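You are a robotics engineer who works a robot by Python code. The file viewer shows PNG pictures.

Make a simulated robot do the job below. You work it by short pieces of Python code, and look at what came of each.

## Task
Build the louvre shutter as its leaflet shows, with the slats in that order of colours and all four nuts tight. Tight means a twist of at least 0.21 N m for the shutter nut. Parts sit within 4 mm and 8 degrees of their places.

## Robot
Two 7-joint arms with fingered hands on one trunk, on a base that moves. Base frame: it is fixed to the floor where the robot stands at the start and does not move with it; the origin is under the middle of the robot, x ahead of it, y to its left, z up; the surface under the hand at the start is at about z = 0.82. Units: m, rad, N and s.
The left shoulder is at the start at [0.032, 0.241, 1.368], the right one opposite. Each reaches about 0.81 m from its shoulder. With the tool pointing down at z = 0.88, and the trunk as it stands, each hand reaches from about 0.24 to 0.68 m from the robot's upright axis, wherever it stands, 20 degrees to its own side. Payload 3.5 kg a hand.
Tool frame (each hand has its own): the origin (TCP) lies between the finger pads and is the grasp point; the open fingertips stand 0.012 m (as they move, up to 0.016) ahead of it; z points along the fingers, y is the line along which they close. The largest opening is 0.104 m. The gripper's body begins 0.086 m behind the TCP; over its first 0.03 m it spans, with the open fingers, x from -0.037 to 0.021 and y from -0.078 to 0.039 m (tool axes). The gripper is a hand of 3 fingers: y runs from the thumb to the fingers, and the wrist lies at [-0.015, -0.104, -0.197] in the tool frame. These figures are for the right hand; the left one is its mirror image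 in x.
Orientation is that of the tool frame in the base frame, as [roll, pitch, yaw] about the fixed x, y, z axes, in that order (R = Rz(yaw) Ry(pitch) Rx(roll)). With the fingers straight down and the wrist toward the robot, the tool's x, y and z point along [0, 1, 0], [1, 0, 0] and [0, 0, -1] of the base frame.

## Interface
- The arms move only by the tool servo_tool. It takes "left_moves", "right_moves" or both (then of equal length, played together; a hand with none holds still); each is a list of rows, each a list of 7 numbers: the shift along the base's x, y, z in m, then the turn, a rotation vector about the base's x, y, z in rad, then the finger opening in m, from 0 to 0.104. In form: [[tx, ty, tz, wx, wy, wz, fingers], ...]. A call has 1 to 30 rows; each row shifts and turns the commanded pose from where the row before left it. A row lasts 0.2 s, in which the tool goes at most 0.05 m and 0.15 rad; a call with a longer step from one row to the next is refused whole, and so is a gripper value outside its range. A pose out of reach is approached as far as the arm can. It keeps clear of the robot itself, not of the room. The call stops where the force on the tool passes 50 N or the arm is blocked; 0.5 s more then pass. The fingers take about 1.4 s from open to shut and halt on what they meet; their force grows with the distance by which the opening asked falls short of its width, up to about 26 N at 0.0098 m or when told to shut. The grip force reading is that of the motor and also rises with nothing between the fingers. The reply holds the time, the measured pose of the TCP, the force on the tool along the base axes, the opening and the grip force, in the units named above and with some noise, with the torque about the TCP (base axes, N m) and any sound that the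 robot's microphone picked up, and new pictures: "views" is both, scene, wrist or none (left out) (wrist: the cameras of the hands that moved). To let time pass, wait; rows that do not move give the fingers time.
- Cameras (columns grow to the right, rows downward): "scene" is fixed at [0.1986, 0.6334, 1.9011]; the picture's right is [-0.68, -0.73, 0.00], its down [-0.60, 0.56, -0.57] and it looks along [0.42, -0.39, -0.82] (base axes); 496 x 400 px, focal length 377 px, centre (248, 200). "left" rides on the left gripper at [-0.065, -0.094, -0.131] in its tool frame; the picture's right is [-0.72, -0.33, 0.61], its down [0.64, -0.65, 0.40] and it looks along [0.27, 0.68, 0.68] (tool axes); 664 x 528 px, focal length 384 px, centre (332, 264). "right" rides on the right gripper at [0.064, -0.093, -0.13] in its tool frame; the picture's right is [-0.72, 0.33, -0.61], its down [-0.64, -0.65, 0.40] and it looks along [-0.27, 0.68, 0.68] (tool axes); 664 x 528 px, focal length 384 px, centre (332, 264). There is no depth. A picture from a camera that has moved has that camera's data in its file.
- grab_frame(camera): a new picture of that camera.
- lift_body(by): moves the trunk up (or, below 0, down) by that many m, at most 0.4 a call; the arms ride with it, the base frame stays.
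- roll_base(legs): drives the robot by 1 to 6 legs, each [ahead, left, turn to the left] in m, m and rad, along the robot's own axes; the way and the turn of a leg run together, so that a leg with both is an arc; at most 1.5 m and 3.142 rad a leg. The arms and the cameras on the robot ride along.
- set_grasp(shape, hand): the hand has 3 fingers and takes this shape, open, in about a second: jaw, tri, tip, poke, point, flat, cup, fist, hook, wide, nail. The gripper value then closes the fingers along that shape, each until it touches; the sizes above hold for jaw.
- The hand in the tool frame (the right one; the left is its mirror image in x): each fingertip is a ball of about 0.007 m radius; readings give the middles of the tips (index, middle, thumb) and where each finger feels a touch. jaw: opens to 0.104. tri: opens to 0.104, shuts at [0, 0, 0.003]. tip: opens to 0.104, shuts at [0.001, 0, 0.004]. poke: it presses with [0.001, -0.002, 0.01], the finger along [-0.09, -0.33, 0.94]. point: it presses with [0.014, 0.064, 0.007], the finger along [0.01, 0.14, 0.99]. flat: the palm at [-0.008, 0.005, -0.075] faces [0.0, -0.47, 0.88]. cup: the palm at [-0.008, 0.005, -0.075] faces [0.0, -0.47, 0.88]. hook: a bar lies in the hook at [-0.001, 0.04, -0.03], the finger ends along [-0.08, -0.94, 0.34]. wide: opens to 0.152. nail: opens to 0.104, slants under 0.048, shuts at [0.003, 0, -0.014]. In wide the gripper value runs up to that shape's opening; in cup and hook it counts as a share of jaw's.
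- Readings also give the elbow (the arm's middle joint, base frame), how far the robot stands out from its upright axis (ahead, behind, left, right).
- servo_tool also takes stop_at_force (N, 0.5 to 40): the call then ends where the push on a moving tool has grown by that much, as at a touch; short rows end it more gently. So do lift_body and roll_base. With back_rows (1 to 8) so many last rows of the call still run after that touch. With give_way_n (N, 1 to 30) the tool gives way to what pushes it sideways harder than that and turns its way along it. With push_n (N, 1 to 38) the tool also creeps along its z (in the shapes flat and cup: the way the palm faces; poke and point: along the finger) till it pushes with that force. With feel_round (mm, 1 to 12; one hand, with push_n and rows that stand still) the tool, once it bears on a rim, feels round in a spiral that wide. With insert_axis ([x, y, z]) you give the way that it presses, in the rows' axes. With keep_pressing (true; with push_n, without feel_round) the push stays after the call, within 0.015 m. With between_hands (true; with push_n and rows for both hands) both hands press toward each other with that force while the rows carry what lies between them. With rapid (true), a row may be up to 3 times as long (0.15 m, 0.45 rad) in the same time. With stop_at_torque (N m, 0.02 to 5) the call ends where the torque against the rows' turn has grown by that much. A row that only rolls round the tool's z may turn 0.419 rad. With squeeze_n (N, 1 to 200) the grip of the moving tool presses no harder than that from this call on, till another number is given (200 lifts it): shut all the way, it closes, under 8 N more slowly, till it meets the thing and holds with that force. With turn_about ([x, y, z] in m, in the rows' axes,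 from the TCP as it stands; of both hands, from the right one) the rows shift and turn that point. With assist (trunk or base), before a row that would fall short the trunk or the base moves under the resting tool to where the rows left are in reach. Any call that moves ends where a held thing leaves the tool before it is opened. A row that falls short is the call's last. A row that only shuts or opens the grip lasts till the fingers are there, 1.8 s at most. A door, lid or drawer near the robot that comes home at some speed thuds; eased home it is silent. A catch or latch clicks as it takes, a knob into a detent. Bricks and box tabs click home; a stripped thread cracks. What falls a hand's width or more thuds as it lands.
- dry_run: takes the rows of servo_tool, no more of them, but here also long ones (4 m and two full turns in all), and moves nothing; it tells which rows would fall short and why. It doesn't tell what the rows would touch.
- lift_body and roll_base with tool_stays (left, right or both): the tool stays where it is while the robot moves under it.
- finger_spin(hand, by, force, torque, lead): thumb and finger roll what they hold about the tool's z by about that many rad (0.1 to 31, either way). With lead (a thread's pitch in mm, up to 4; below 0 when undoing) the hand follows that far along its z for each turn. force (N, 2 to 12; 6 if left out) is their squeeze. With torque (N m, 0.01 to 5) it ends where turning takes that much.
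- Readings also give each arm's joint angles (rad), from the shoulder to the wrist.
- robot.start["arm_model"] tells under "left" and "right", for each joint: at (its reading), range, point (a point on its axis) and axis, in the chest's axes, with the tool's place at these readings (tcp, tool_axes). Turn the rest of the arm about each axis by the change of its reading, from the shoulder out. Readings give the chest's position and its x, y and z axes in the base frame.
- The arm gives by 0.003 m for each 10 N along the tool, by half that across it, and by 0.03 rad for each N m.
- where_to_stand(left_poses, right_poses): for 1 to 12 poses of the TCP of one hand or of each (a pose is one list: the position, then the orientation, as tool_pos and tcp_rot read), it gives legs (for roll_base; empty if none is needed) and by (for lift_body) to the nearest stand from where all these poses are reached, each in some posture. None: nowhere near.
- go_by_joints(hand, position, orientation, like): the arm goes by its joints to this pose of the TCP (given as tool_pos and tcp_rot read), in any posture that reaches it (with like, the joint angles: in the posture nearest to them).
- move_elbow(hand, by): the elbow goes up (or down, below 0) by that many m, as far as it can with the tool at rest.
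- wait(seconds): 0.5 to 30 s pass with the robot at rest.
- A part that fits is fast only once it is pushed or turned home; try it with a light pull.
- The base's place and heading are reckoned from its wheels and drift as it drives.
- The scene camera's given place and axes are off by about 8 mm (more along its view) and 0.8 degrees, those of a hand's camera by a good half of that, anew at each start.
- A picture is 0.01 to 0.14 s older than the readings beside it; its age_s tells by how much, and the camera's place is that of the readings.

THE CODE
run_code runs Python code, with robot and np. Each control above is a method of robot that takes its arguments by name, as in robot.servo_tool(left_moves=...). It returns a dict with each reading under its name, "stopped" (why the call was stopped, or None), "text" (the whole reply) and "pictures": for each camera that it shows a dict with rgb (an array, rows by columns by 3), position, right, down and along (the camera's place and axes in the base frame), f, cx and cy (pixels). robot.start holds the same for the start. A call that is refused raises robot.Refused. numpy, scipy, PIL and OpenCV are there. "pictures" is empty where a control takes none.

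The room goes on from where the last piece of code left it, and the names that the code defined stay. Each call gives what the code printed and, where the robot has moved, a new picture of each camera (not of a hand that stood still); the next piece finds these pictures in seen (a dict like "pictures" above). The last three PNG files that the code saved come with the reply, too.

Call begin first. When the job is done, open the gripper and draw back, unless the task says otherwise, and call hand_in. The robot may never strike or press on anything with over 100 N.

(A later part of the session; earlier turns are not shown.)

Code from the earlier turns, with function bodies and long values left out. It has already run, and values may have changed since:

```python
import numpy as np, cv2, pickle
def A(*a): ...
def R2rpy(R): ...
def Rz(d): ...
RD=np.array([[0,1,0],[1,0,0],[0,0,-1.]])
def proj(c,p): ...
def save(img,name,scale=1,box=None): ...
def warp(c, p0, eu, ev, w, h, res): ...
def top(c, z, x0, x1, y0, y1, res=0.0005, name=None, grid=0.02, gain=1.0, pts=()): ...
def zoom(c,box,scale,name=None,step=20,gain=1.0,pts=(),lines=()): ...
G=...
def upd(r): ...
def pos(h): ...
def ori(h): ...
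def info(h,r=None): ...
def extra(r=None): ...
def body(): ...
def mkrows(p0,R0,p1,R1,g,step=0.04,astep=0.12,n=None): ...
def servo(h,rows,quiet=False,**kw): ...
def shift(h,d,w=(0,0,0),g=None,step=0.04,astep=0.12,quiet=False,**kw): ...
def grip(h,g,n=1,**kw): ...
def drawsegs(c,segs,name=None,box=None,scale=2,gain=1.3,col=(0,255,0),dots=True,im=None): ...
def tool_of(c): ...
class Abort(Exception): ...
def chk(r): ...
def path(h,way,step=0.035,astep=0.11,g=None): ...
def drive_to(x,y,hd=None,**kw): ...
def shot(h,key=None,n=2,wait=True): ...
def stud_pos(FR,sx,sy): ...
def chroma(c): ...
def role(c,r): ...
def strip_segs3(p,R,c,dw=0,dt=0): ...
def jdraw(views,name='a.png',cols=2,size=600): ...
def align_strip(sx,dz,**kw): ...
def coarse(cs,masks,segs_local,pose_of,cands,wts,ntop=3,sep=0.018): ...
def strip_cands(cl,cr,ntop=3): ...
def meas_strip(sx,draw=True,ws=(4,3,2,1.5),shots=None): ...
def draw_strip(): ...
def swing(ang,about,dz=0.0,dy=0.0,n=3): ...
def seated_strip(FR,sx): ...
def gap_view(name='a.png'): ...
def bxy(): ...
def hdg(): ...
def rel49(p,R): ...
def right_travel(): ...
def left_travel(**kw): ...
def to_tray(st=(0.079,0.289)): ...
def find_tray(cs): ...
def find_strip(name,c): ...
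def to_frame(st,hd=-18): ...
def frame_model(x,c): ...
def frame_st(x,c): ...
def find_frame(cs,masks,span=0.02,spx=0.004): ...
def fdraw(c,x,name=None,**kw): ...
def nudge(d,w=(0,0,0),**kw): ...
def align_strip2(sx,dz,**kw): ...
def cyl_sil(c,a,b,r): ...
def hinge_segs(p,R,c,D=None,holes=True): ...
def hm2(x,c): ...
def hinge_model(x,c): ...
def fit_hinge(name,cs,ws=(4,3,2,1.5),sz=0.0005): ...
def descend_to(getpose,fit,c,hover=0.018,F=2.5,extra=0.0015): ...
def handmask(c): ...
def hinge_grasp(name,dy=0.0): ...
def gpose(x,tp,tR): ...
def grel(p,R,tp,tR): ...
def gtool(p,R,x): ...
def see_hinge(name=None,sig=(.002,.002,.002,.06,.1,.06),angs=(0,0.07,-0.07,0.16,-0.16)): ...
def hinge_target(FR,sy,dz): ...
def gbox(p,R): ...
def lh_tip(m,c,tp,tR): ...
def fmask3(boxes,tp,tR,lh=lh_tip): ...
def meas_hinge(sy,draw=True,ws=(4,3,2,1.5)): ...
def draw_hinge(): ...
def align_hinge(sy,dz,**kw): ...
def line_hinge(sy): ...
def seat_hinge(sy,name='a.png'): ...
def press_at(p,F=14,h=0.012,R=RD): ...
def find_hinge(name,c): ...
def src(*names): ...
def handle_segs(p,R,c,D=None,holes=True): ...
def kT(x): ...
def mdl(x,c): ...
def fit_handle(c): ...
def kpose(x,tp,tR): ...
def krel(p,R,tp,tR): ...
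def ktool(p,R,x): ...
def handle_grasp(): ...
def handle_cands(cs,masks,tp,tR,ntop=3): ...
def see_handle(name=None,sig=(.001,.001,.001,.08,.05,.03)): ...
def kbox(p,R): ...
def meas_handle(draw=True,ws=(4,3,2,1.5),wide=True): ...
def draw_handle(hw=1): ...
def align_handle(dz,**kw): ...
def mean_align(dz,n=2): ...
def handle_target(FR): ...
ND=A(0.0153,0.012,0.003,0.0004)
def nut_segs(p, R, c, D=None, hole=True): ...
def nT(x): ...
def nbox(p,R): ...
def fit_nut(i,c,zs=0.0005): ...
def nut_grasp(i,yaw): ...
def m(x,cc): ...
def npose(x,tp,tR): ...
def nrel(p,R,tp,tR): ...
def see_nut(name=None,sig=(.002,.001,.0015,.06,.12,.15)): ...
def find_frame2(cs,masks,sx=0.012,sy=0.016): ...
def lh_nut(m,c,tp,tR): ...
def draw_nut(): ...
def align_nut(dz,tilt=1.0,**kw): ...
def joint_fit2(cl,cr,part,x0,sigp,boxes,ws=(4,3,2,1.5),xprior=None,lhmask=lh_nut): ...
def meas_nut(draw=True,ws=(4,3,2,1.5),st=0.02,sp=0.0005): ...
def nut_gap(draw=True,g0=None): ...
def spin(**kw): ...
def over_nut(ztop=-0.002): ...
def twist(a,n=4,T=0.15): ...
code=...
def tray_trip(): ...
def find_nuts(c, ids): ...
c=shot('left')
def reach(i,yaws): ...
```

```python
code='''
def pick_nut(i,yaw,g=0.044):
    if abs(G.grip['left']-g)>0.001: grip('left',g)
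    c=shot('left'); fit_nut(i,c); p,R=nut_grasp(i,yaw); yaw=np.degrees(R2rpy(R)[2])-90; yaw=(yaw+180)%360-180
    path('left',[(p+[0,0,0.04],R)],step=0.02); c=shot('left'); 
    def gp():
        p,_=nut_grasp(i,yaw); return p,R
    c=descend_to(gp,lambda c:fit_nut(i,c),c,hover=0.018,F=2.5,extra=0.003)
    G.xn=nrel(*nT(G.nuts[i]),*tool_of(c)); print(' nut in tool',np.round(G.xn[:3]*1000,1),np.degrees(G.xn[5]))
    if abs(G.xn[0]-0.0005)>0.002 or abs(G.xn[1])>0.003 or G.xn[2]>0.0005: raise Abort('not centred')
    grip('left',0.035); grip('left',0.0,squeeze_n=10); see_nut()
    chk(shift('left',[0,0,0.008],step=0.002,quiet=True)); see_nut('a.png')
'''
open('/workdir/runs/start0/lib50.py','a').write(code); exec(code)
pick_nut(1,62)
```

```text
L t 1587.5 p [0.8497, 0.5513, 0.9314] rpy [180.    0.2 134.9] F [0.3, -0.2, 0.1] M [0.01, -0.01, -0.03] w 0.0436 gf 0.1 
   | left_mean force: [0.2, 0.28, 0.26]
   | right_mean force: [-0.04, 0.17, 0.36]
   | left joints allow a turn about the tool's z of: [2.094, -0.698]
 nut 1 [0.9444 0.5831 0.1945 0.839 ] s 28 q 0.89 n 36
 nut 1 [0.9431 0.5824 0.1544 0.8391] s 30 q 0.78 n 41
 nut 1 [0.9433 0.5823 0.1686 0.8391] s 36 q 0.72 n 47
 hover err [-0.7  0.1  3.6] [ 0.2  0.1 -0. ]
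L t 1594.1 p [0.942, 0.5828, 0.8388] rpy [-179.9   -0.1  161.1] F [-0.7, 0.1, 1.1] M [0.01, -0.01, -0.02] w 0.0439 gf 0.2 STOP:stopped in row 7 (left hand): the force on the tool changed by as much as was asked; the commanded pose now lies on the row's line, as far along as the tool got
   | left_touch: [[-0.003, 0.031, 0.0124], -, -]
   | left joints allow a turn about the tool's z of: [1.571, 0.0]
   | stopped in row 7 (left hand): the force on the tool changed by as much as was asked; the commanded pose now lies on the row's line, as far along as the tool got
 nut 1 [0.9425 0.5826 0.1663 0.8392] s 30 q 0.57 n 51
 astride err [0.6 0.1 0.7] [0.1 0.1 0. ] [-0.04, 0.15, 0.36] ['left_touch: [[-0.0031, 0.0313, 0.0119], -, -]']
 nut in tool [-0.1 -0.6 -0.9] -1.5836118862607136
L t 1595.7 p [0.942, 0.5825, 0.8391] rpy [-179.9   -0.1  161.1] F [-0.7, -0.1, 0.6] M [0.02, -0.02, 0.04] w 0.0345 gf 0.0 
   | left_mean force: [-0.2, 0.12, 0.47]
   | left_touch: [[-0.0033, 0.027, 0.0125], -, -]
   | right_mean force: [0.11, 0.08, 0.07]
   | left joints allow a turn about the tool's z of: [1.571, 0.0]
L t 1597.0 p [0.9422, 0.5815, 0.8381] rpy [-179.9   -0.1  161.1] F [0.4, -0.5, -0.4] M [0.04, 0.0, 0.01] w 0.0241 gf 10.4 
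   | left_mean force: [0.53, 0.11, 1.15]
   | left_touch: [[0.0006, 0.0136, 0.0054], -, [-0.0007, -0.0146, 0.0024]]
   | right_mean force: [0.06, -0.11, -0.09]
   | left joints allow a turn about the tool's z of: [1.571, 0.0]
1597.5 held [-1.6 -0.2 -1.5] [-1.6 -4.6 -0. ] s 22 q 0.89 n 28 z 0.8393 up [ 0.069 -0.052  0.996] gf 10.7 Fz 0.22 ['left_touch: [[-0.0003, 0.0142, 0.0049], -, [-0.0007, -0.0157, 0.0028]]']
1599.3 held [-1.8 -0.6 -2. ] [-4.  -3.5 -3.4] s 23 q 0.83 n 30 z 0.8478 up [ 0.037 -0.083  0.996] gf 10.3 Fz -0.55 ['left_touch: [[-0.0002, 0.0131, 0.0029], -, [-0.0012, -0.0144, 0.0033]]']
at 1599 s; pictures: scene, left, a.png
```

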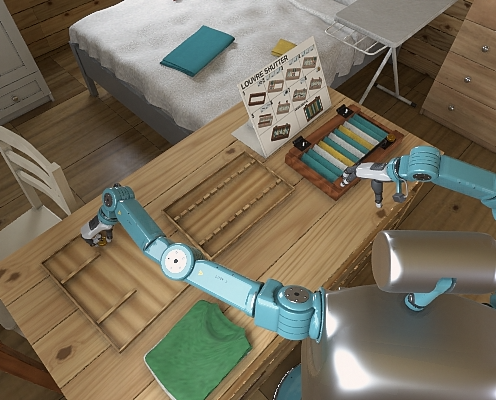

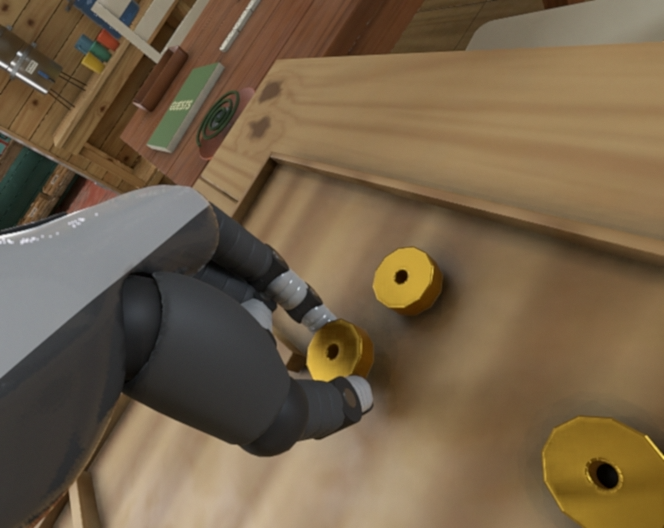

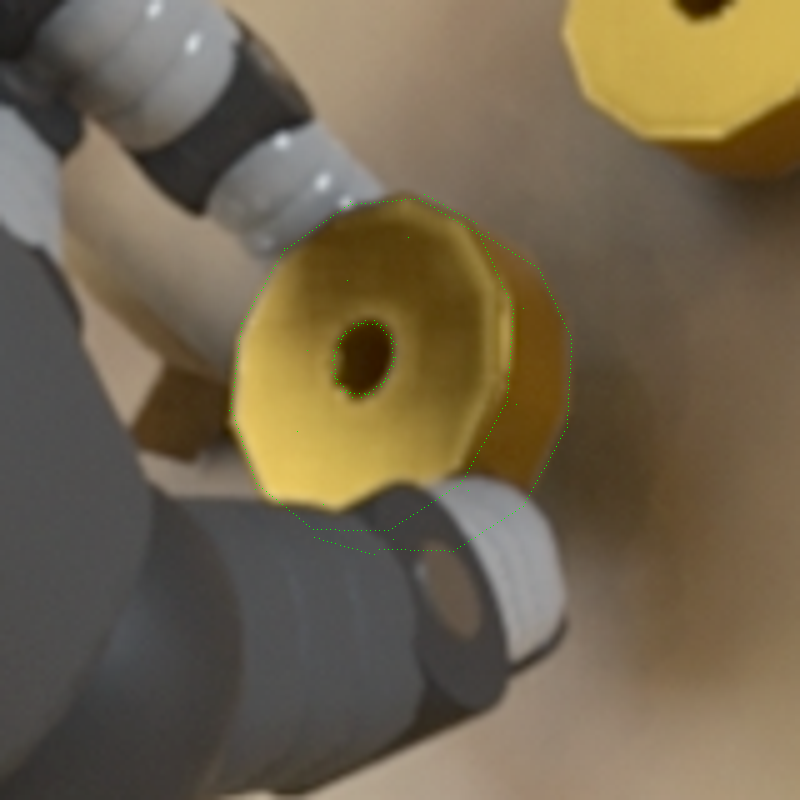

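```python
code='''
def trunk_to(z):
    for k in range(4):
        d=z-G.r['chest position'][2]
        if abs(d)<0.012: break
        r=upd(robot.lift_body(by=float(np.clip(d,-0.1,0.1)),tool_stays='both'))
        if r['stopped']: extra(); raise Abort(r['stopped'])
    body()
'''
open('/workdir/runs/start0/lib50.py','a').write(code); exec(code)
chk(shift('left',[-0.01,0,0.05],step=0.01,quiet=True))
left_travel(step=0.025); trunk_to(1.231); see_nut()
to_frame((-0.05,-0.45))
path('left',[(A(0.46,-0.2,0.98),Rz(15)@RD)],step=0.025,astep=0.08)
p,R=G.robs; path('right',[(p+[-0.03,0,0.06],R),(p+[-0.005,-0.003,0.004],R)],step=0.03)
cr=shot('right'); tgt=A(0.46,-0.40,cr['position'][2]+0.006); print(cr['position'],proj(cr,tgt))
path('left',[(tgt,Rz(-20)@RD)],step=0.025,astep=0.08)
cl,cr=shot('left'),shot('right'); see_nut(); tp,tR=tool_of(cl); u,v=proj(cr,tp+tR@A(0,0,0.005))
zoom(cr,(u-50,v-50,u+50,v+50),9,'a.png',step=0,gain=1.4)
```

```text
base [0.0784, 0.307, -0.864] chest [0.1004, 0.2771, 1.2315] lean 6.2 travel [-0.327, 0.427] out [0.549, 0.24, 0.641, 0.359]
1608.9 held [-1.   0.6 -2.1] [-0.7  1.3  2.9] s 21 q 0.70 n 30 z 0.9815 up [-0.016  0.03   0.999] gf 10.0 Fz -0.15 ['left_touch: [[0.0002, 0.0133, 0.0039], -, [-0.0002, -0.0134, 0.0031]]']
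base [-0.0364, -0.4607, -0.855] chest [-0.0102, -0.4882, 1.2311] lean 6.2 travel [-0.326, 0.428] out [0.549, 0.24, 0.641, 0.359]
base [-0.0355, -0.4598, -0.302] chest [0.0013, -0.4715, 1.2318] lean 6.2 travel [-0.326, 0.428] out [0.549, 0.24, 0.641, 0.359]
[ 0.2847 -0.5717  0.9917] [263.2906   4.7556]
1622.9 held [-2.1  0.2 -2.6] [-3.9 -0.7  3.1] s 19 q 0.68 n 28 z 0.9980 up [-0.065  0.007  0.998] gf 10.2 Fz -0.58 ['left_touch: [[0.0004, 0.0142, 0.0047], -, [0.0003, -0.0141, 0.0027]]']
at 1623 s; pictures: scene, right, left, a.png
```

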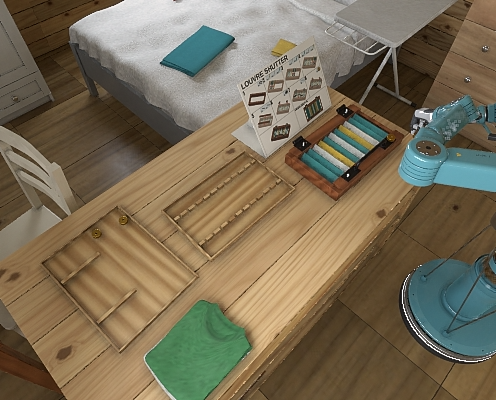

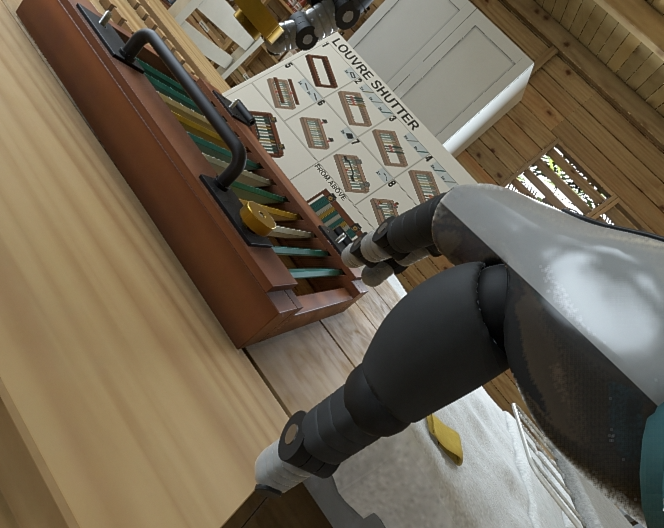

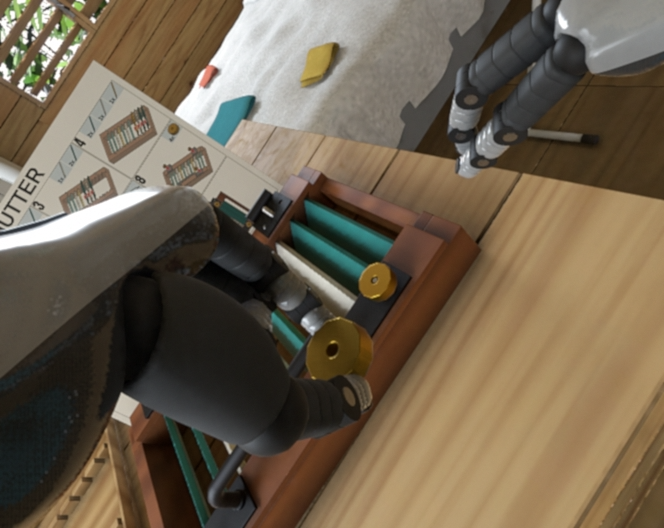

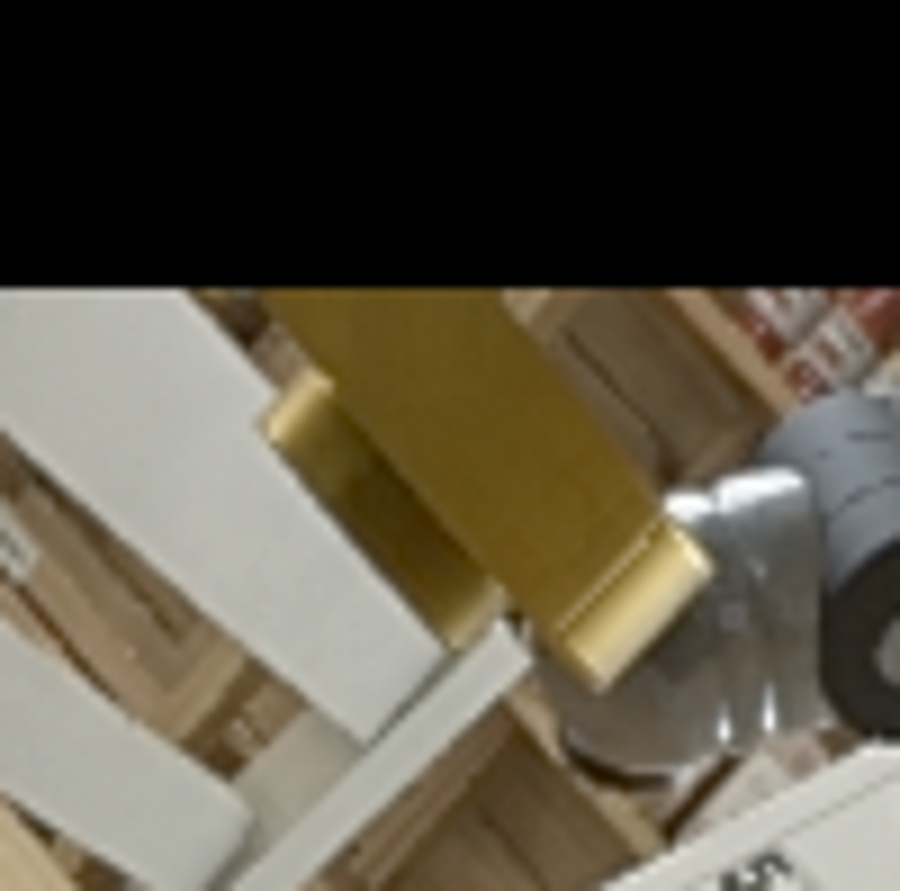

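```python
ND[:]=[0.0154,0.0102,0.003,0.0005]; NH=0.0149
for f,names in (('lib49.py',None),):
    s=open('/workdir/runs/start0/'+f).read()
s2=s.replace("p-R[:,2]*ND[1]-ps","p-R[:,2]*NH-ps").replace("J['Rp'][:,2]*ND[1]","J['Rp'][:,2]*NH"); open('/workdir/runs/start0/lib51.py','w').write(s2); exec(s2)
s=open('/workdir/runs/start0/lib50.py').read().replace("0.011+ND[1]+x[12]","0.011+NH+x[12]"); open('/workdir/runs/start0/lib52.py','w').write(s); exec(s)
def nbox(p,R): return [p+R@A(0.016*np.cos(t),0.016*np.sin(t),z) for t in np.arange(12)*np.pi/6 for z in (0,-0.012)]
G.done=[(-1,-1)]
G.covers=lambda: [gbox(*hinge_target(np.r_[G.FR,0,0],s,0.011)) for s in (1,-1)]+kbox(*handle_target(G.FR))+[nbox(stud_pos(G.FR,*k)[0]+[0,0,0.026],np.eye(3)) for k in G.done]
del G.studz[(-1,-1)]
G.cur=(-1,1); sp=stud_pos(G.FR,*G.cur)[0]
path('left',[(A(0.50,-0.25,0.99),RD),(A(sp[0],sp[1],0.975),RD),(A(sp[0],sp[1],0.945),RD)],step=0.025,astep=0.08)
see_nut()
cl,cr=shot('left'),shot('right'); tp,tR=tool_of(cl)
G.FR=find_frame2([cl,cr],fmask3([nbox(*npose(G.xn,tp,tR))]+G.covers(),tp,tR,lh_nut))
G.xn0=np.r_[G.xn[:3],0,0,0]; J=meas_nut(st=0.04,sp=0.001)
```

```text
1626.3 held [-2.5  0.1 -2.6] [-4.2  0.6  1.6] s 24 q 0.90 n 29 z 0.9453 up [-0.072  0.01   0.997] gf 9.7 Fz -0.17 ['left_touch: [[-0.0002, 0.0141, 0.0039], -, [-0.0006, -0.0143, 0.0031]]']
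 frame [ 0.6572 -0.308   0.0016  0.8661] score 471 q 0.77 n 633 shift [-0.8  2.5  0.8 -0.4] others [(421, [-1.0, -0.0]), (385, [0.0, 0.0]), (350, [-0.0, 12.0]), (349, [-3.0, -0.0])]
 hole-stud [ 1.5 -1.2 37.1] tilt [-0.  -2.4] | held [-2.8 -0.2 -3. ] [-2.5  0.   3.8] 371/0.86 8/1.00 90/0.80 272/0.86 8/1.00 0/0.00 fr [ 0.6563 -0.3086  0.0006  0.8672] cam [-6.5 -2.1  0.9] F [0.1, -0.08, -0.6] 10.5
at 1627 s; pictures: scene, left, a.png
```

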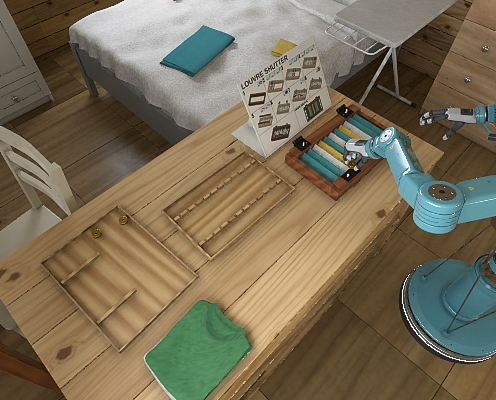

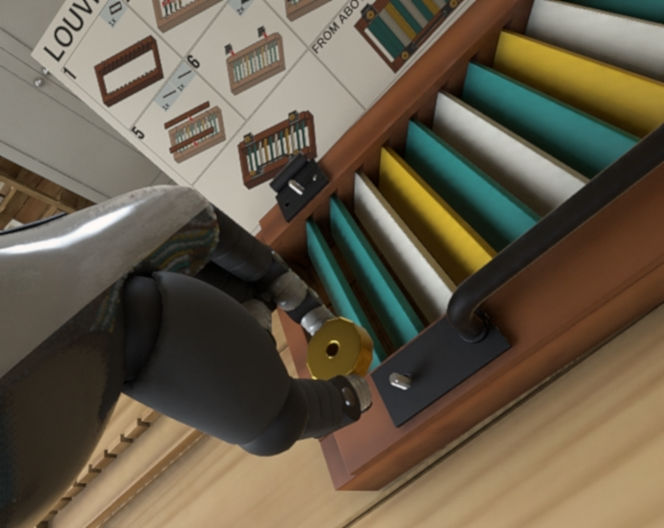

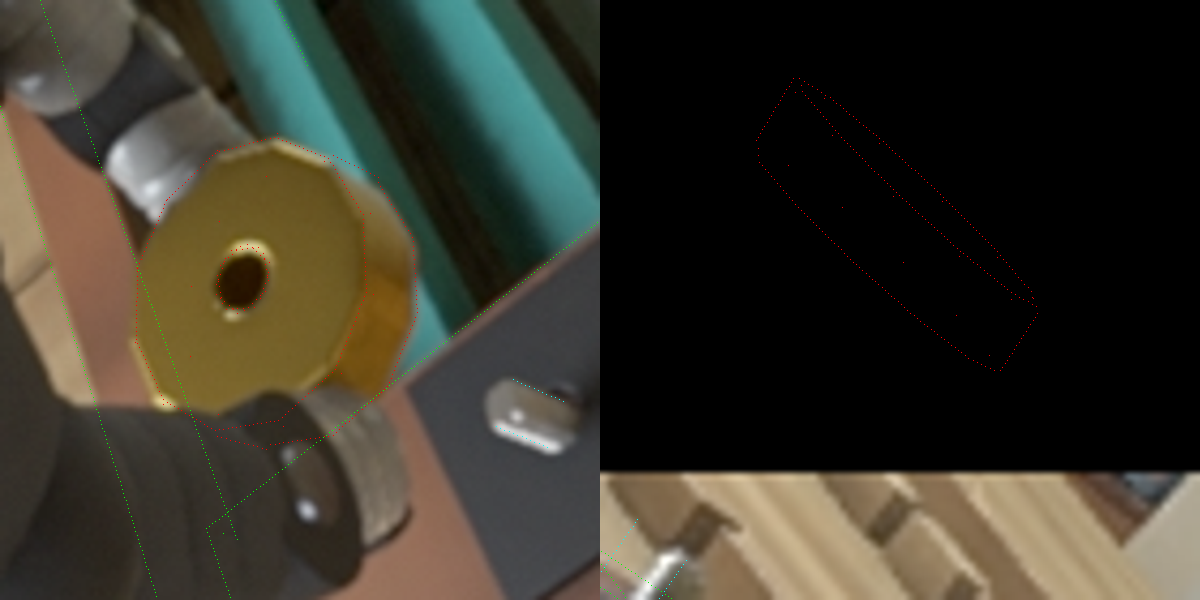

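```python
G.FR[:2]=G.J['X'][:2]; G.xn0=A(-0.0025,0.0002,-0.0025,-0.015,0,0)
code='''
def line_nut():
    J=meas_nut(draw=False,st=0.03); chk(align_nut(0.012,tilt=0)); J=meas_nut(draw=False,st=0.03)
    for k in range(7):
        chk(align_nut(0.004,tilt=0)); J=meas_nut(draw=False,st=0.03); G.xn0[0]=0.5*(G.xn0[0]+G.xn[0])
        if np.linalg.norm(J['d'][:2])<0.0008: break
    draw_nut()
'''
open('/workdir/runs/start0/lib52.py','a').write(code); exec(code)
line_nut()
```

```text
hole-stud [ 1.1 -1.2 37. ] tilt [-0.4 -0.2] | held [-2.6  0.1 -2.9] [-0.3  0.4 -0.7] 370/0.88 16/0.50 90/0.80 276/0.86 8/1.00 0/0.00 fr [ 0.6563 -0.3086  0.0003  0.8671] cam [-6.5 -2.2  1.1] F [0.13, -0.14, -0.24] 10.1
 hole-stud [ 0.3 -0.9 12.5] tilt [ 4.3 -2.1] | held [-2.4 -0.  -2.8] [-2.2 -4.3  3.8] 342/0.80 0/0.00 93/0.68 272/0.87 16/0.50 0/0.00 fr [ 0.6559 -0.3087  0.0002  0.8674] cam [-6.2 -2.2  0.9] F [-0.11, -0.1, -0.41] 10.0
 hole-stud [-1.  -0.3  4.9] tilt [ 4.4 -1.4] | held [-2.2  0.1 -2.5] [-1.5 -4.4  8.7] 329/0.76 0/0.00 90/0.87 276/0.87 8/1.00 6/0.50 fr [ 0.6555 -0.3092  0.0002  0.8676] cam [-5.6 -1.7  0.8] F [0.1, 0.13, -0.7] 9.6
 hole-stud [-0.2  0.2  3. ] tilt [ 2.2 -0.4] | held [-2.   0.5 -2. ] [-0.5 -2.2  9.6] 334/0.78 0/0.00 78/0.65 279/0.87 8/1.00 6/1.00 fr [ 0.6562 -0.3088  0.0004  0.8675] cam [-6.2 -2.1  0.8] F [0.47, -0.17, -0.78] 9.5
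at 1633 s; pictures: scene, left, a.png
```

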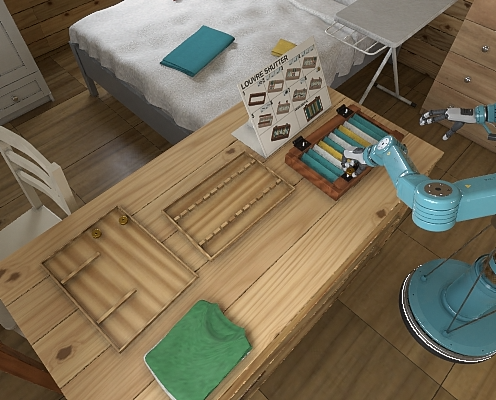

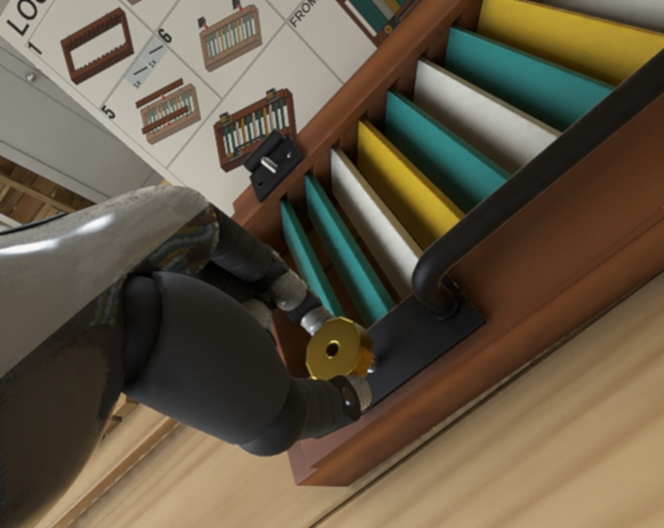

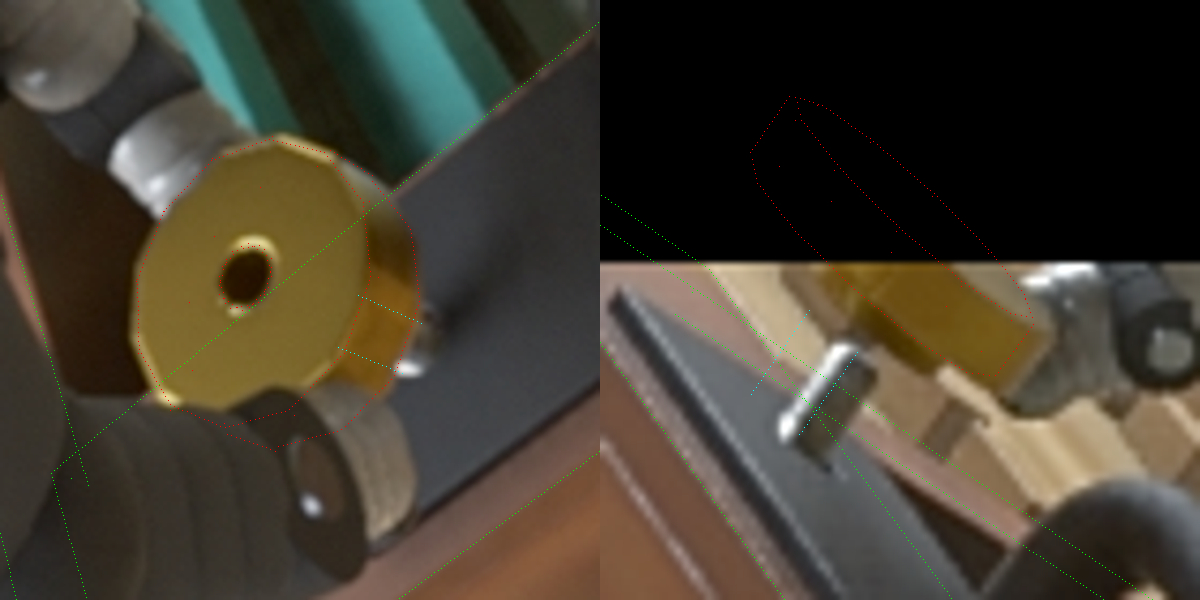

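```python
r=shift('left',[0,0,-0.010],step=0.001,stop_at_force=2.0); J=meas_nut(draw=False,st=0.06,sp=0.001)
r=servo('left',[[0,0,0,0,0,0,0.0]]*8,push_n=3,give_way_n=1); J=meas_nut(st=0.06,sp=0.001)
```

```text
L t 1634.8 p [0.5516, -0.178, 0.8984] rpy [-179.9   -0.1   90. ] F [0.5, 0.2, 0.3] M [0.03, 0.04, -0.02] w 0.0224 gf 9.9 
   | left_touch: [[0.0, 0.0143, 0.0047], -, [-0.0005, -0.014, 0.0029]]
   | left joints allow a turn about the tool's z of: [0.349, -2.618]
 hole-stud [ 0.8  0.6 -6.6] tilt [ 5.6 -2.1] | held [-2.6 -0.2 -3. ] [-2.3 -5.7 11.8] 303/0.77 0/0.00 96/0.69 263/0.92 0/0.00 18/0.50 fr [ 0.6556 -0.3098  0.      0.8676] cam [-4.3 -1.3  0.1] F [0.63, 0.59, -0.57] 9.8
L t 1637.1 p [0.5531, -0.1773, 0.8942] rpy [-179.9   -0.1   89.9] F [0.2, 1.4, 2.8] M [0.01, -0.02, 0.01] w 0.0222 gf 10.4 
   | left_mean force: [0.73, 1.52, 1.22]
   | left_touch: [[0.0001, 0.0141, 0.0035], -, [0.0002, -0.0138, 0.0036]]
   | right_mean force: [-0.02, -0.15, 0.18]
   | left joints allow a turn about the tool's z of: [0.349, -2.618]
 hole-stud [  0.8   1.2 -10.5] tilt [ 3.2 -1.5] | held [-1.8 -0.4 -3.7] [-1.5 -3.3 17.1] 297/0.75 0/0.00 66/0.64 265/0.90 0/0.00 30/0.70 fr [ 0.6564 -0.3093  0.0002  0.8672] cam [-5.6 -1.7  1. ] F [-0.22, 1.33, 2.97] 10.0
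at 1638 s; pictures: scene, left, a.png
```

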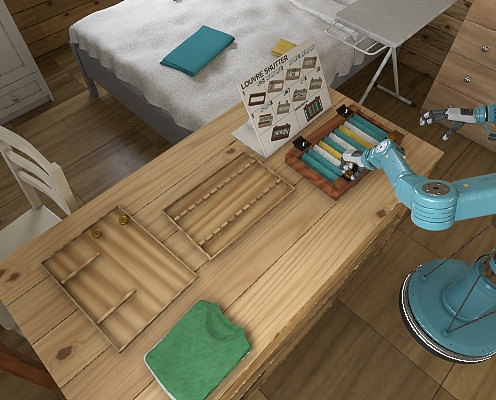

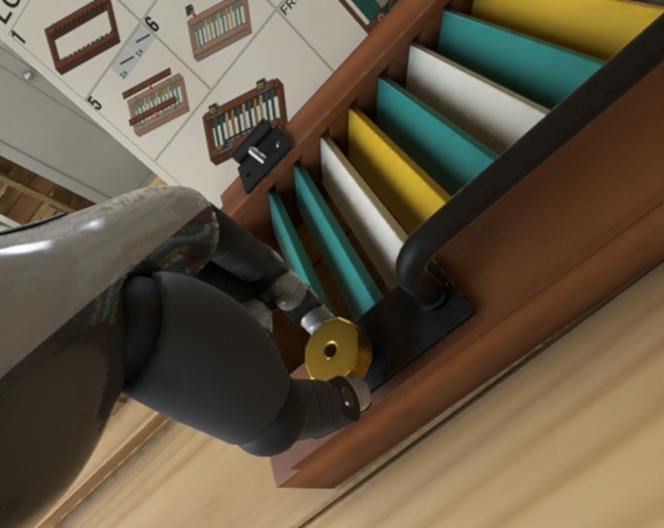

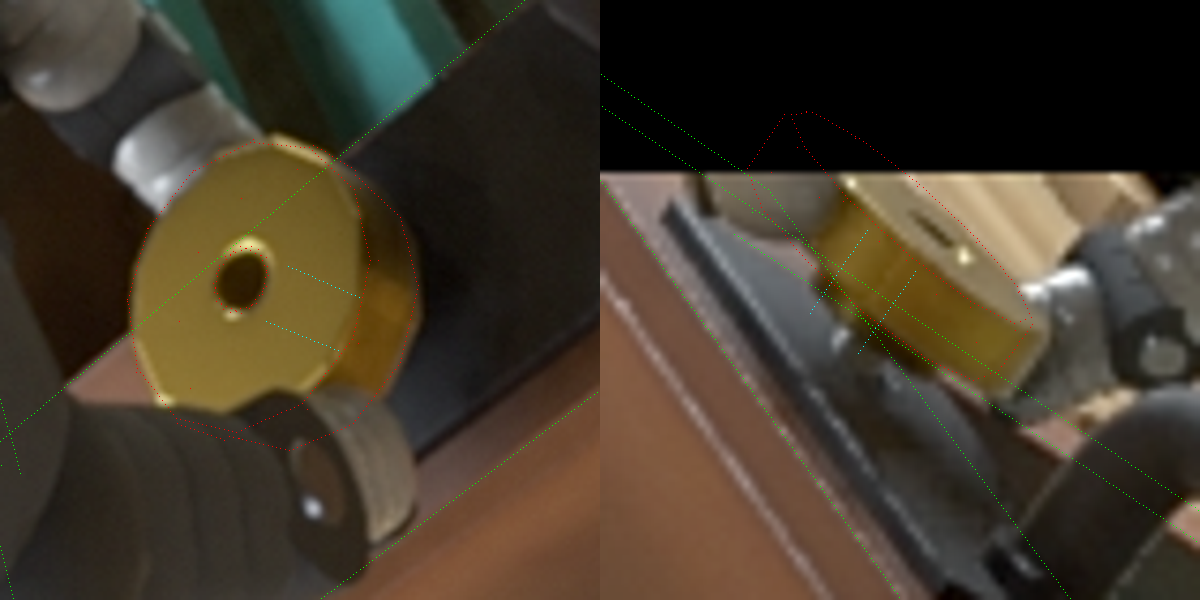

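```python
grip('left',0.042); G.gap=0.003; nut_gap(draw=False)
chk(shift('left',[0,0,0],[0,0,0.44],astep=0.1,quiet=True)); nut_gap(draw=False); over_nut(-0.002); info('left'); extra()
r=spin(by=6.28,force=6,torque=0.12,lead=1.0); nut_gap();
```

```text
L t 1639.1 p [0.5522, -0.1781, 0.8934] rpy [-179.9   -0.1   89.9] F [0.2, -0.4, 0.2] M [0.02, 0.02, -0.03] w 0.0412 gf 0.0 
   | left_mean force: [0.17, 0.36, 0.85]
   | right_mean force: [-0.04, 0.02, -0.13]
   | left joints allow a turn about the tool's z of: [0.349, -2.618]
 gap 1.9 mm phi 4 off [0.8 0.3] nut top in tool [-1.2  0.1 -2.7] 273/0.82 96/0.75 267/0.88 33/0.55 fr [ 0.6555 -0.3089 -0.002   0.8675]
 gap 5.1 mm phi 6 off [0.2 0. ] nut top in tool [-1.8 -0.2 -4.6] 234/0.91 108/0.89 266/0.88 12/0.75 fr [ 0.6561 -0.3095 -0.0028  0.8663]
 gap 4.9 mm phi 4 off [0.1 0.2] nut top in tool [ 0.9  0.1 -2.3] 238/0.89 111/0.84 265/0.88 15/0.80 fr [ 0.6561 -0.3087 -0.0039  0.8672]
L t 1642.9 p [0.5526, -0.1794, 0.896] rpy [-179.8    0.5  115.3] F [-0.7, -0.4, -0.6] M [0.0, -0.03, 0.01] w 0.0413 gf 0.0 
   | left_mean force: [-0.2, 0.1, -0.26]
   | right_mean force: [-0.09, 0.21, -0.12]
t 1668.3 [ 0.5519 -0.1783  0.8939] w 0.0348 | fingers rolled: 6.248 | strokes: 11 | stopped None []
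 gap 4.5 mm phi 3 off [-0.7  0.3] nut top in tool [ 0.8  0.7 -2. ] 249/0.96 75/0.92 266/0.89 9/0.67 fr [ 0.6565 -0.3084 -0.002   0.8658]
at 1669 s; pictures: scene, left, a.png
```

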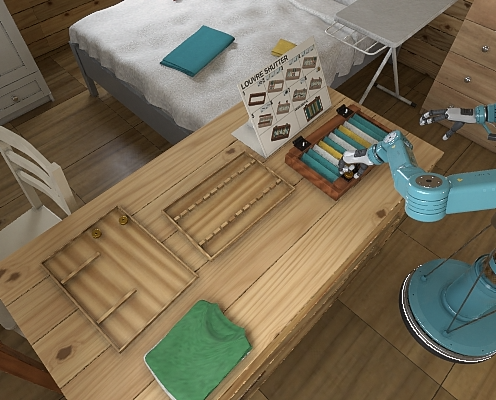

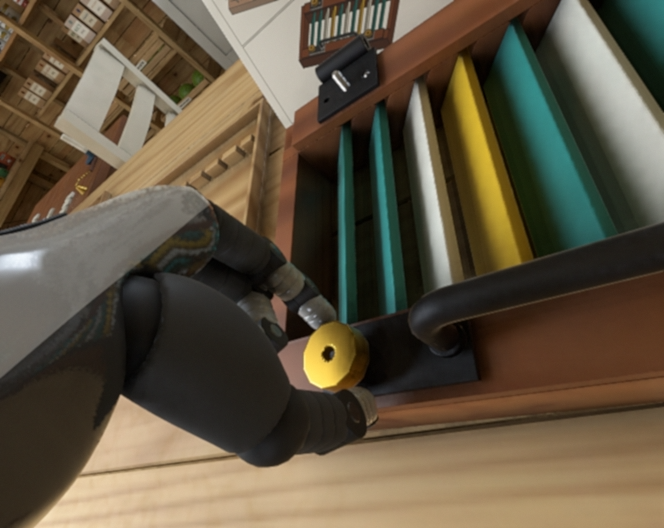

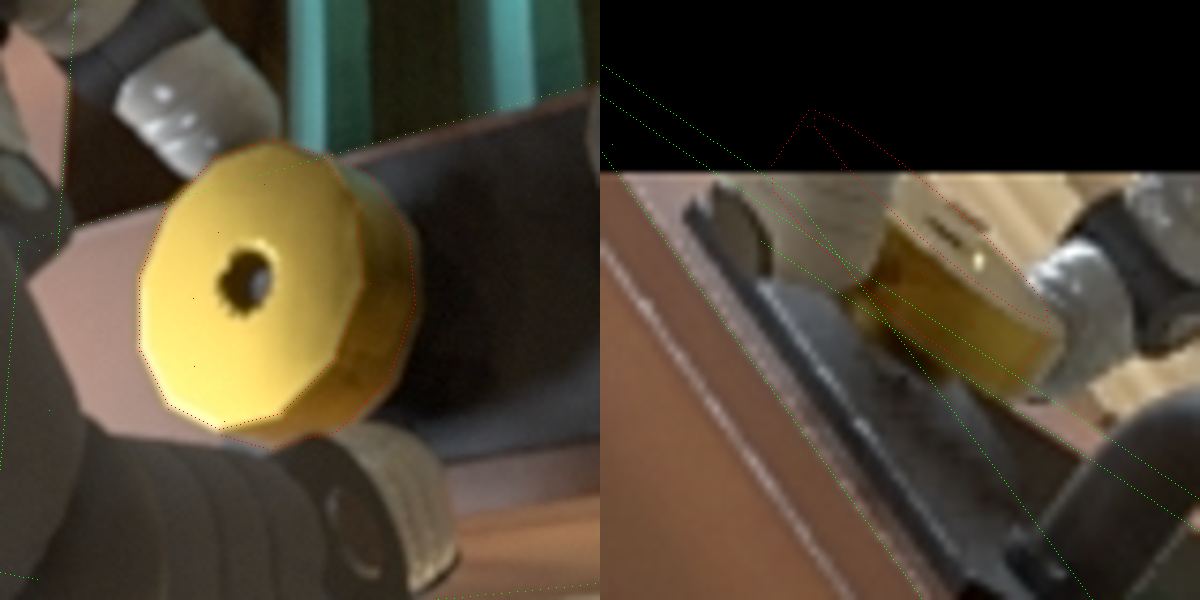

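```python
for k in range(3):
    r=spin(by=15.7,force=6,torque=0.12,lead=0.7); nut_gap(draw=False,g0=(G.gap,G.gap-0.002))
    if r['stopped']: break
draw_nut()
```

```text
t 1720.6 [ 0.553  -0.1791  0.8932] w 0.0311 | fingers rolled: 15.691 | strokes: 25 | stopped None []
 gap 1.2 mm phi 17 off [0.1 0.3] nut top in tool [ 0.9  0.2 -1.3] 240/0.89 69/0.87 266/0.88 12/1.00 fr [ 0.6564 -0.3087 -0.0022  0.8681]
t 1776.4 [ 0.5503 -0.1696  0.8922] w 0.0002 | fingers rolled: 3.508 | strokes: 7 | stopped: the grip shut on nothing | stopped the grip shut on nothing ['left_touch: [-, -, [-0.004, -0.0152, -0.0015]]']
 gap 1.6 mm phi 17 off [0. 0.] nut top in tool [ -0.7 -10.4  -1.4] 67/0.54 30/0.70 221/0.71 27/0.78 fr [ 0.6595 -0.3077  0.0148  0.865 ]
at 1777 s; pictures: scene, left, a.png
```

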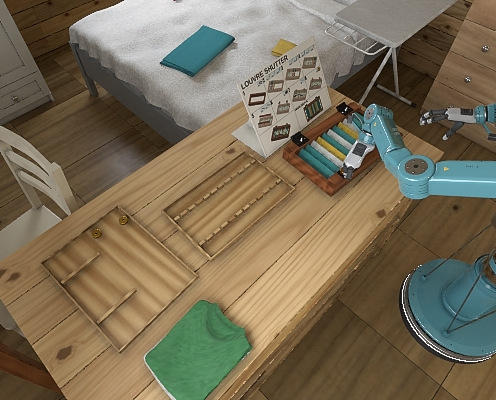

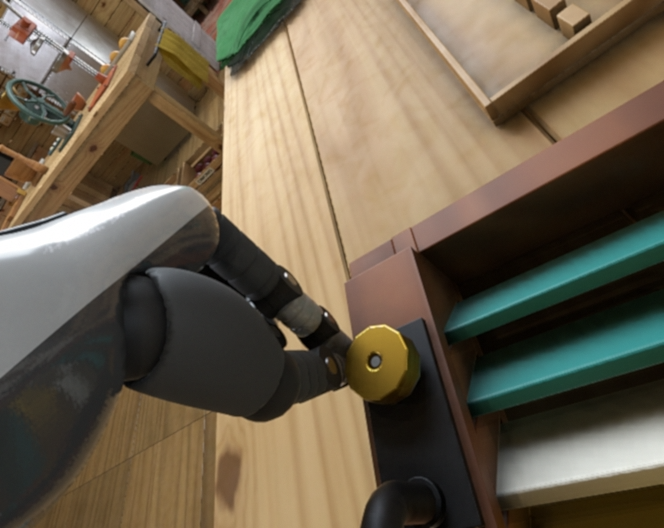

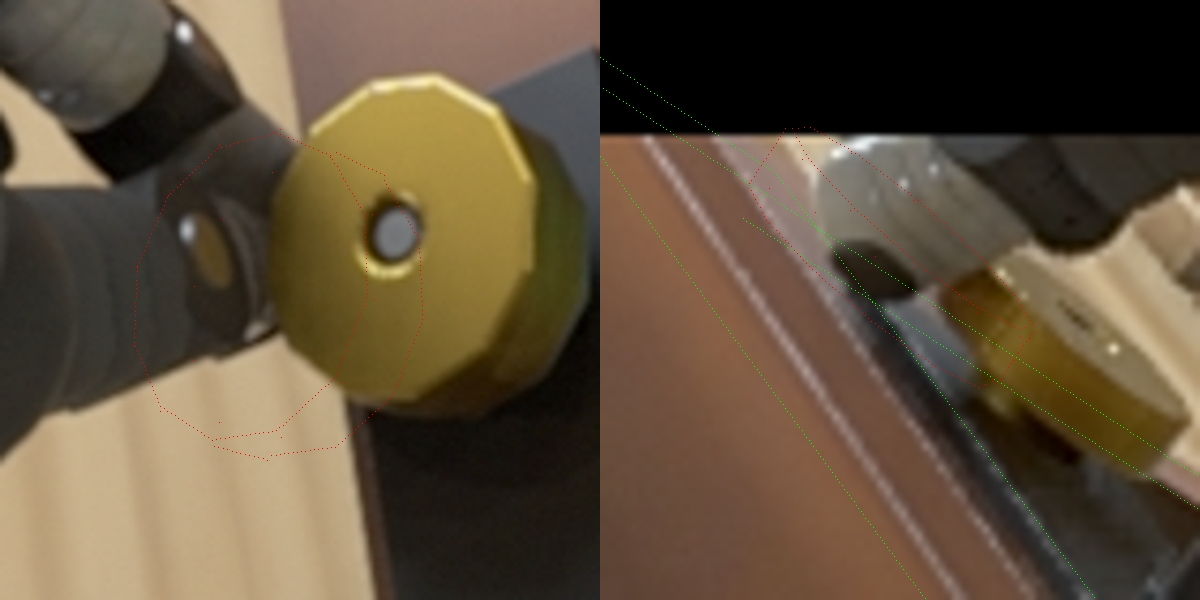

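```python
print(r['text'])
cl,cr=shot('left'),shot('right'); cs_=robot.grab_frame(camera='scene')['pictures']['scene']
save(np.hstack([cr['rgb'],cv2.resize(cs_['rgb'][60:236,260:481],(664,528),interpolation=cv2.INTER_CUBIC)]),'a.png')
```

```text
t: 1776.4
left_tool_pos: [0.5503, -0.1696, 0.8922]
left_tcp_rot: [3.119, -0.018, -2.905]
left_force: [-2.4, -1.4, 1.3]
left_mean force: [-5.02, 0.72, -0.18]
left_moment: [0.01, -0.02, -0.07]
left_gripper_width: 0.0002
left_finger_force: 0.0
left_shape: tip
left_fingertips: [[-0.002, 0.0023, 0.0048], [0.0077, -0.0042, -0.047], [0.0038, -0.0114, 0.0035]]
left_touch: [-, -, [-0.004, -0.0152, -0.0015]]
left_joint angles: [1.114, 0.812, -1.131, 1.3, 0.812, -2.032, 2.45]
left_elbow: [0.3375, -0.1161, 1.1267]
right_tool_pos: [0.4552, -0.5577, 0.92]
right_tcp_rot: [2.654, 0.043, 2.099]
right_force: [0.3, 0.1, -0.2]
right_mean force: [-0.35, 0.28, 0.02]
right_moment: [-0.02, -0.01, 0.03]
right_gripper_width: 0.1033
right_finger_force: 0.0
right_shape: jaw
right_fingertips: [[0.0058, 0.0581, 0.0032], [-0.0099, 0.0595, 0.0045], [0.0, -0.0595, 0.0014]]
right_joint angles: [1.11, 0.478, -1.52, 1.815, 0.122, -0.623, 1.004]
right_elbow: [0.1398, -0.8878, 1.0844]
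trunk travel left (down, up): [-0.329, 0.425]
robot x, y, heading: [-0.0355, -0.4598, -0.302]
stands out: [0.609, 0.24, 0.512, 0.412]
chest position: [0.0004, -0.472, 1.2342]
chest axes: [[0.9487, -0.2982, -0.1052], [0.2999, 0.954, 0.0004], [0.1003, -0.0319, 0.9944]]
fingers rolled: 3.508
strokes: 7
stopped: the grip shut on nothing
at 1778 s; pictures: scene, a.png
```

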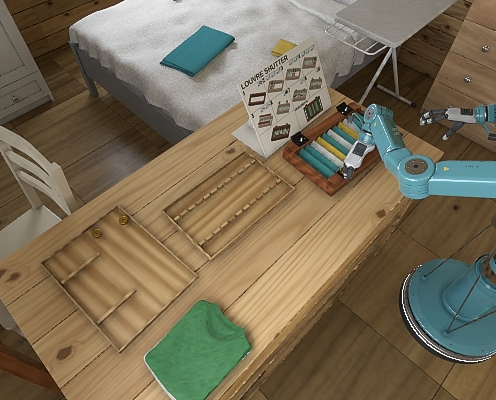

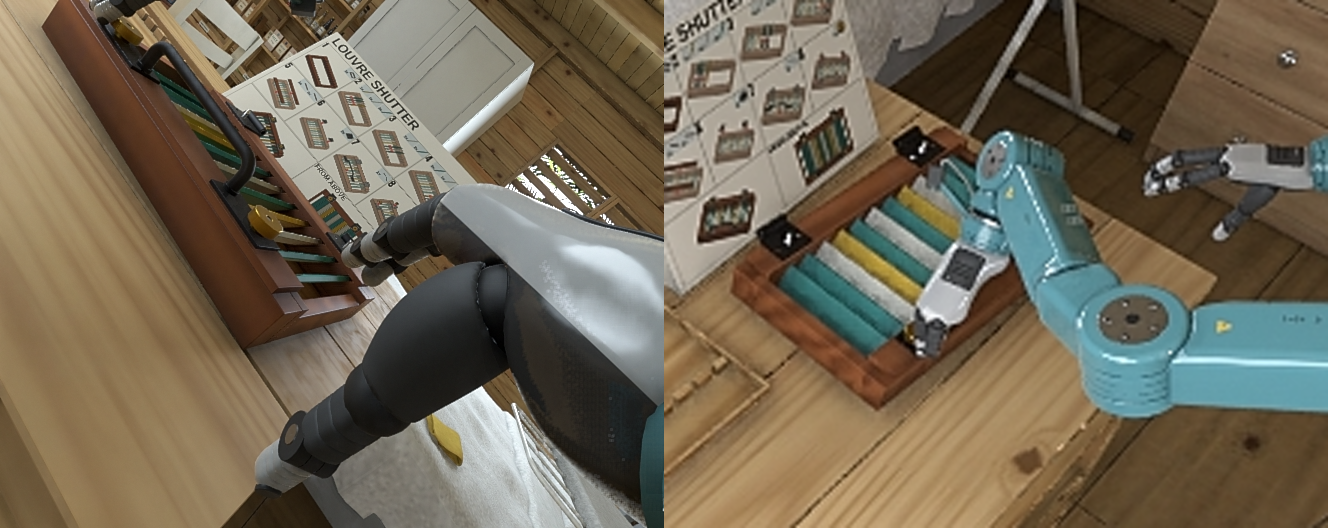

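```python
G.grip['left']=0.0
shift('left',[-0.008,0,0],step=0.002); shift('left',[0,0,0.055],step=0.008); grip('left',0.046)
path('left',[(A(0.55,-0.19,0.975),RD)],astep=0.1)
cl,cr=shot('left'),shot('right'); tp,tR=tool_of(cl)
top(cl,0.8745,0.50,0.82,-0.55,-0.08,res=0.0005,name='a.png',gain=1.3);
```

```text
L t 1779.8 p [0.5452, -0.1695, 0.8908] rpy [ 178.6   -0.9 -166.3] F [0.0, -0.1, 0.6] M [0.01, 0.0, 0.0] w 0.0002 gf 10.1 
   | left joints allow a turn about the tool's z of: [2.269, -0.698]
L t 1782.1 p [0.5436, -0.1689, 0.9479] rpy [ 178.6   -0.9 -166.3] F [0.2, -0.4, 0.3] M [-0.02, 0.0, 0.03] w 0.0002 gf 10.3 
   | left joints allow a turn about the tool's z of: [5.061, -0.524]
L t 1783.7 p [0.5436, -0.1689, 0.9476] rpy [ 178.6   -1.  -166.3] F [-0.1, -0.2, 0.3] M [0.0, -0.01, 0.01] w 0.0457 gf 0.0 
   | left_mean force: [-0.03, 0.02, 0.05]
   | right_mean force: [-0.1, -0.07, -0.4]
   | left joints allow a turn about the tool's z of: [5.061, -0.524]
at 1788 s; pictures: scene, left, a.png
```

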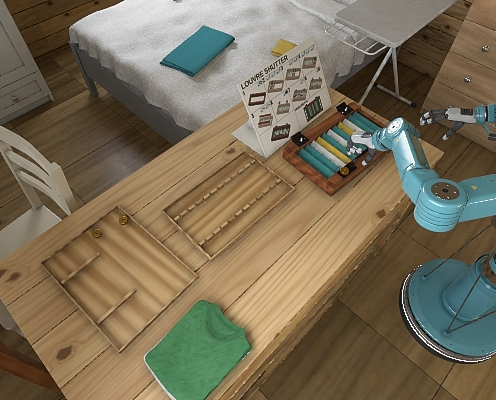

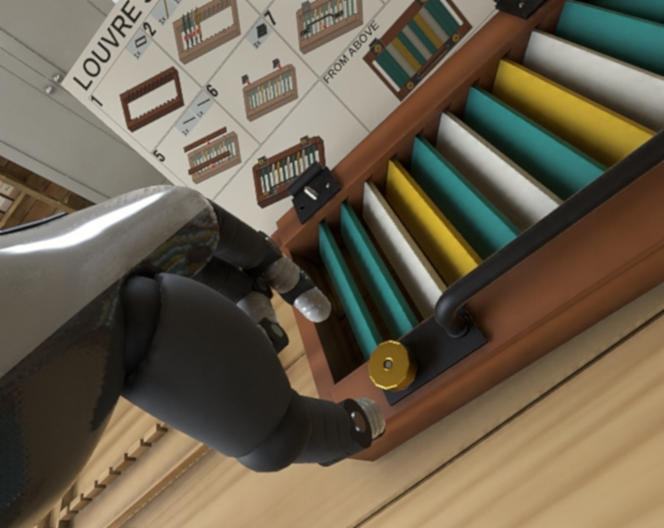

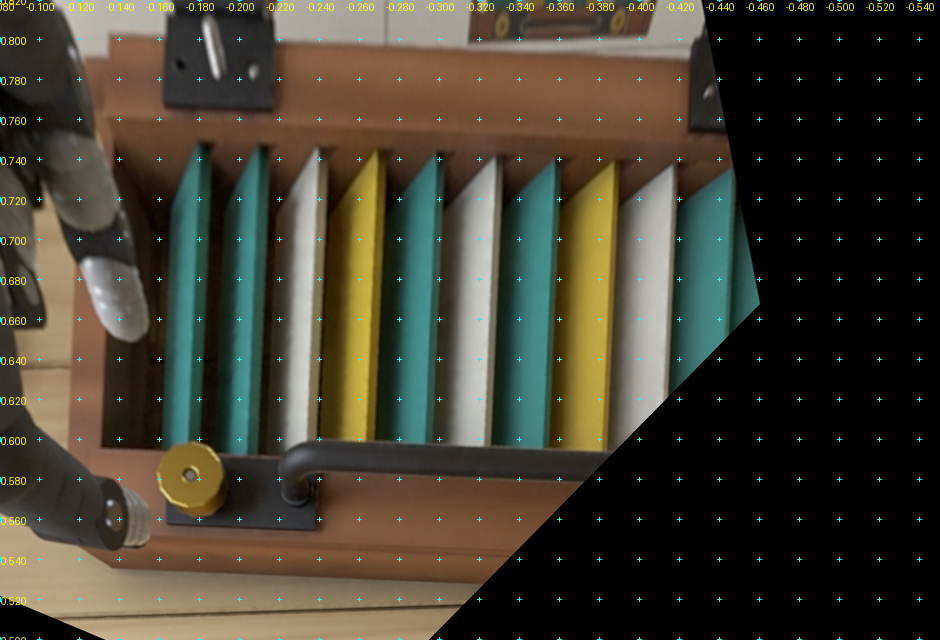

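```python
G.FR0=G.FR.copy(); print(G.FR0)
G.FR=A(0.671,-0.3135,-0.045,0.8665); G.done=[(-1,-1),(-1,1)]; del G.studz[(-1,1)]
G.FR=find_frame2([cl,cr],fmask3(G.covers(),tp,tR,lh_nut),sx=0.006,sy=0.0053)
save(np.hstack([np.array(fdraw(c,G.FR,box=(0,0,664,528),scale=1.2)) for c in (cl,cr)]),'b.png')
G.gap=0.0; nut_gap(g0=(0.0,0.002))
def hinge_target(FR,sy,dz):
    p,R=stud_pos(FR,1,sy); return p+R@A(0,0,dz),R@Rz(-90)
```

```text
[ 0.6563 -0.3086  0.0016  0.8665]
 frame [ 0.6704 -0.3159 -0.0428  0.8665] score 481 q 0.74 n 637 shift [-0.6 -2.4  2.2 -0. ] others [(486, [0.0, 0.0]), (484, [0.0, 0.0]), (483, [0.0, 0.0]), (378, [-4.0, -1.0])]
 gap 1.1 mm phi 11 off [-0.3  0.3] nut top in tool [ 9.4 23.1 79.3] 377/0.90 69/0.83 268/0.93 51/0.94 fr [ 0.6709 -0.3158 -0.0389  0.8662]
at 1789 s; pictures: scene, b.png, a.png
```

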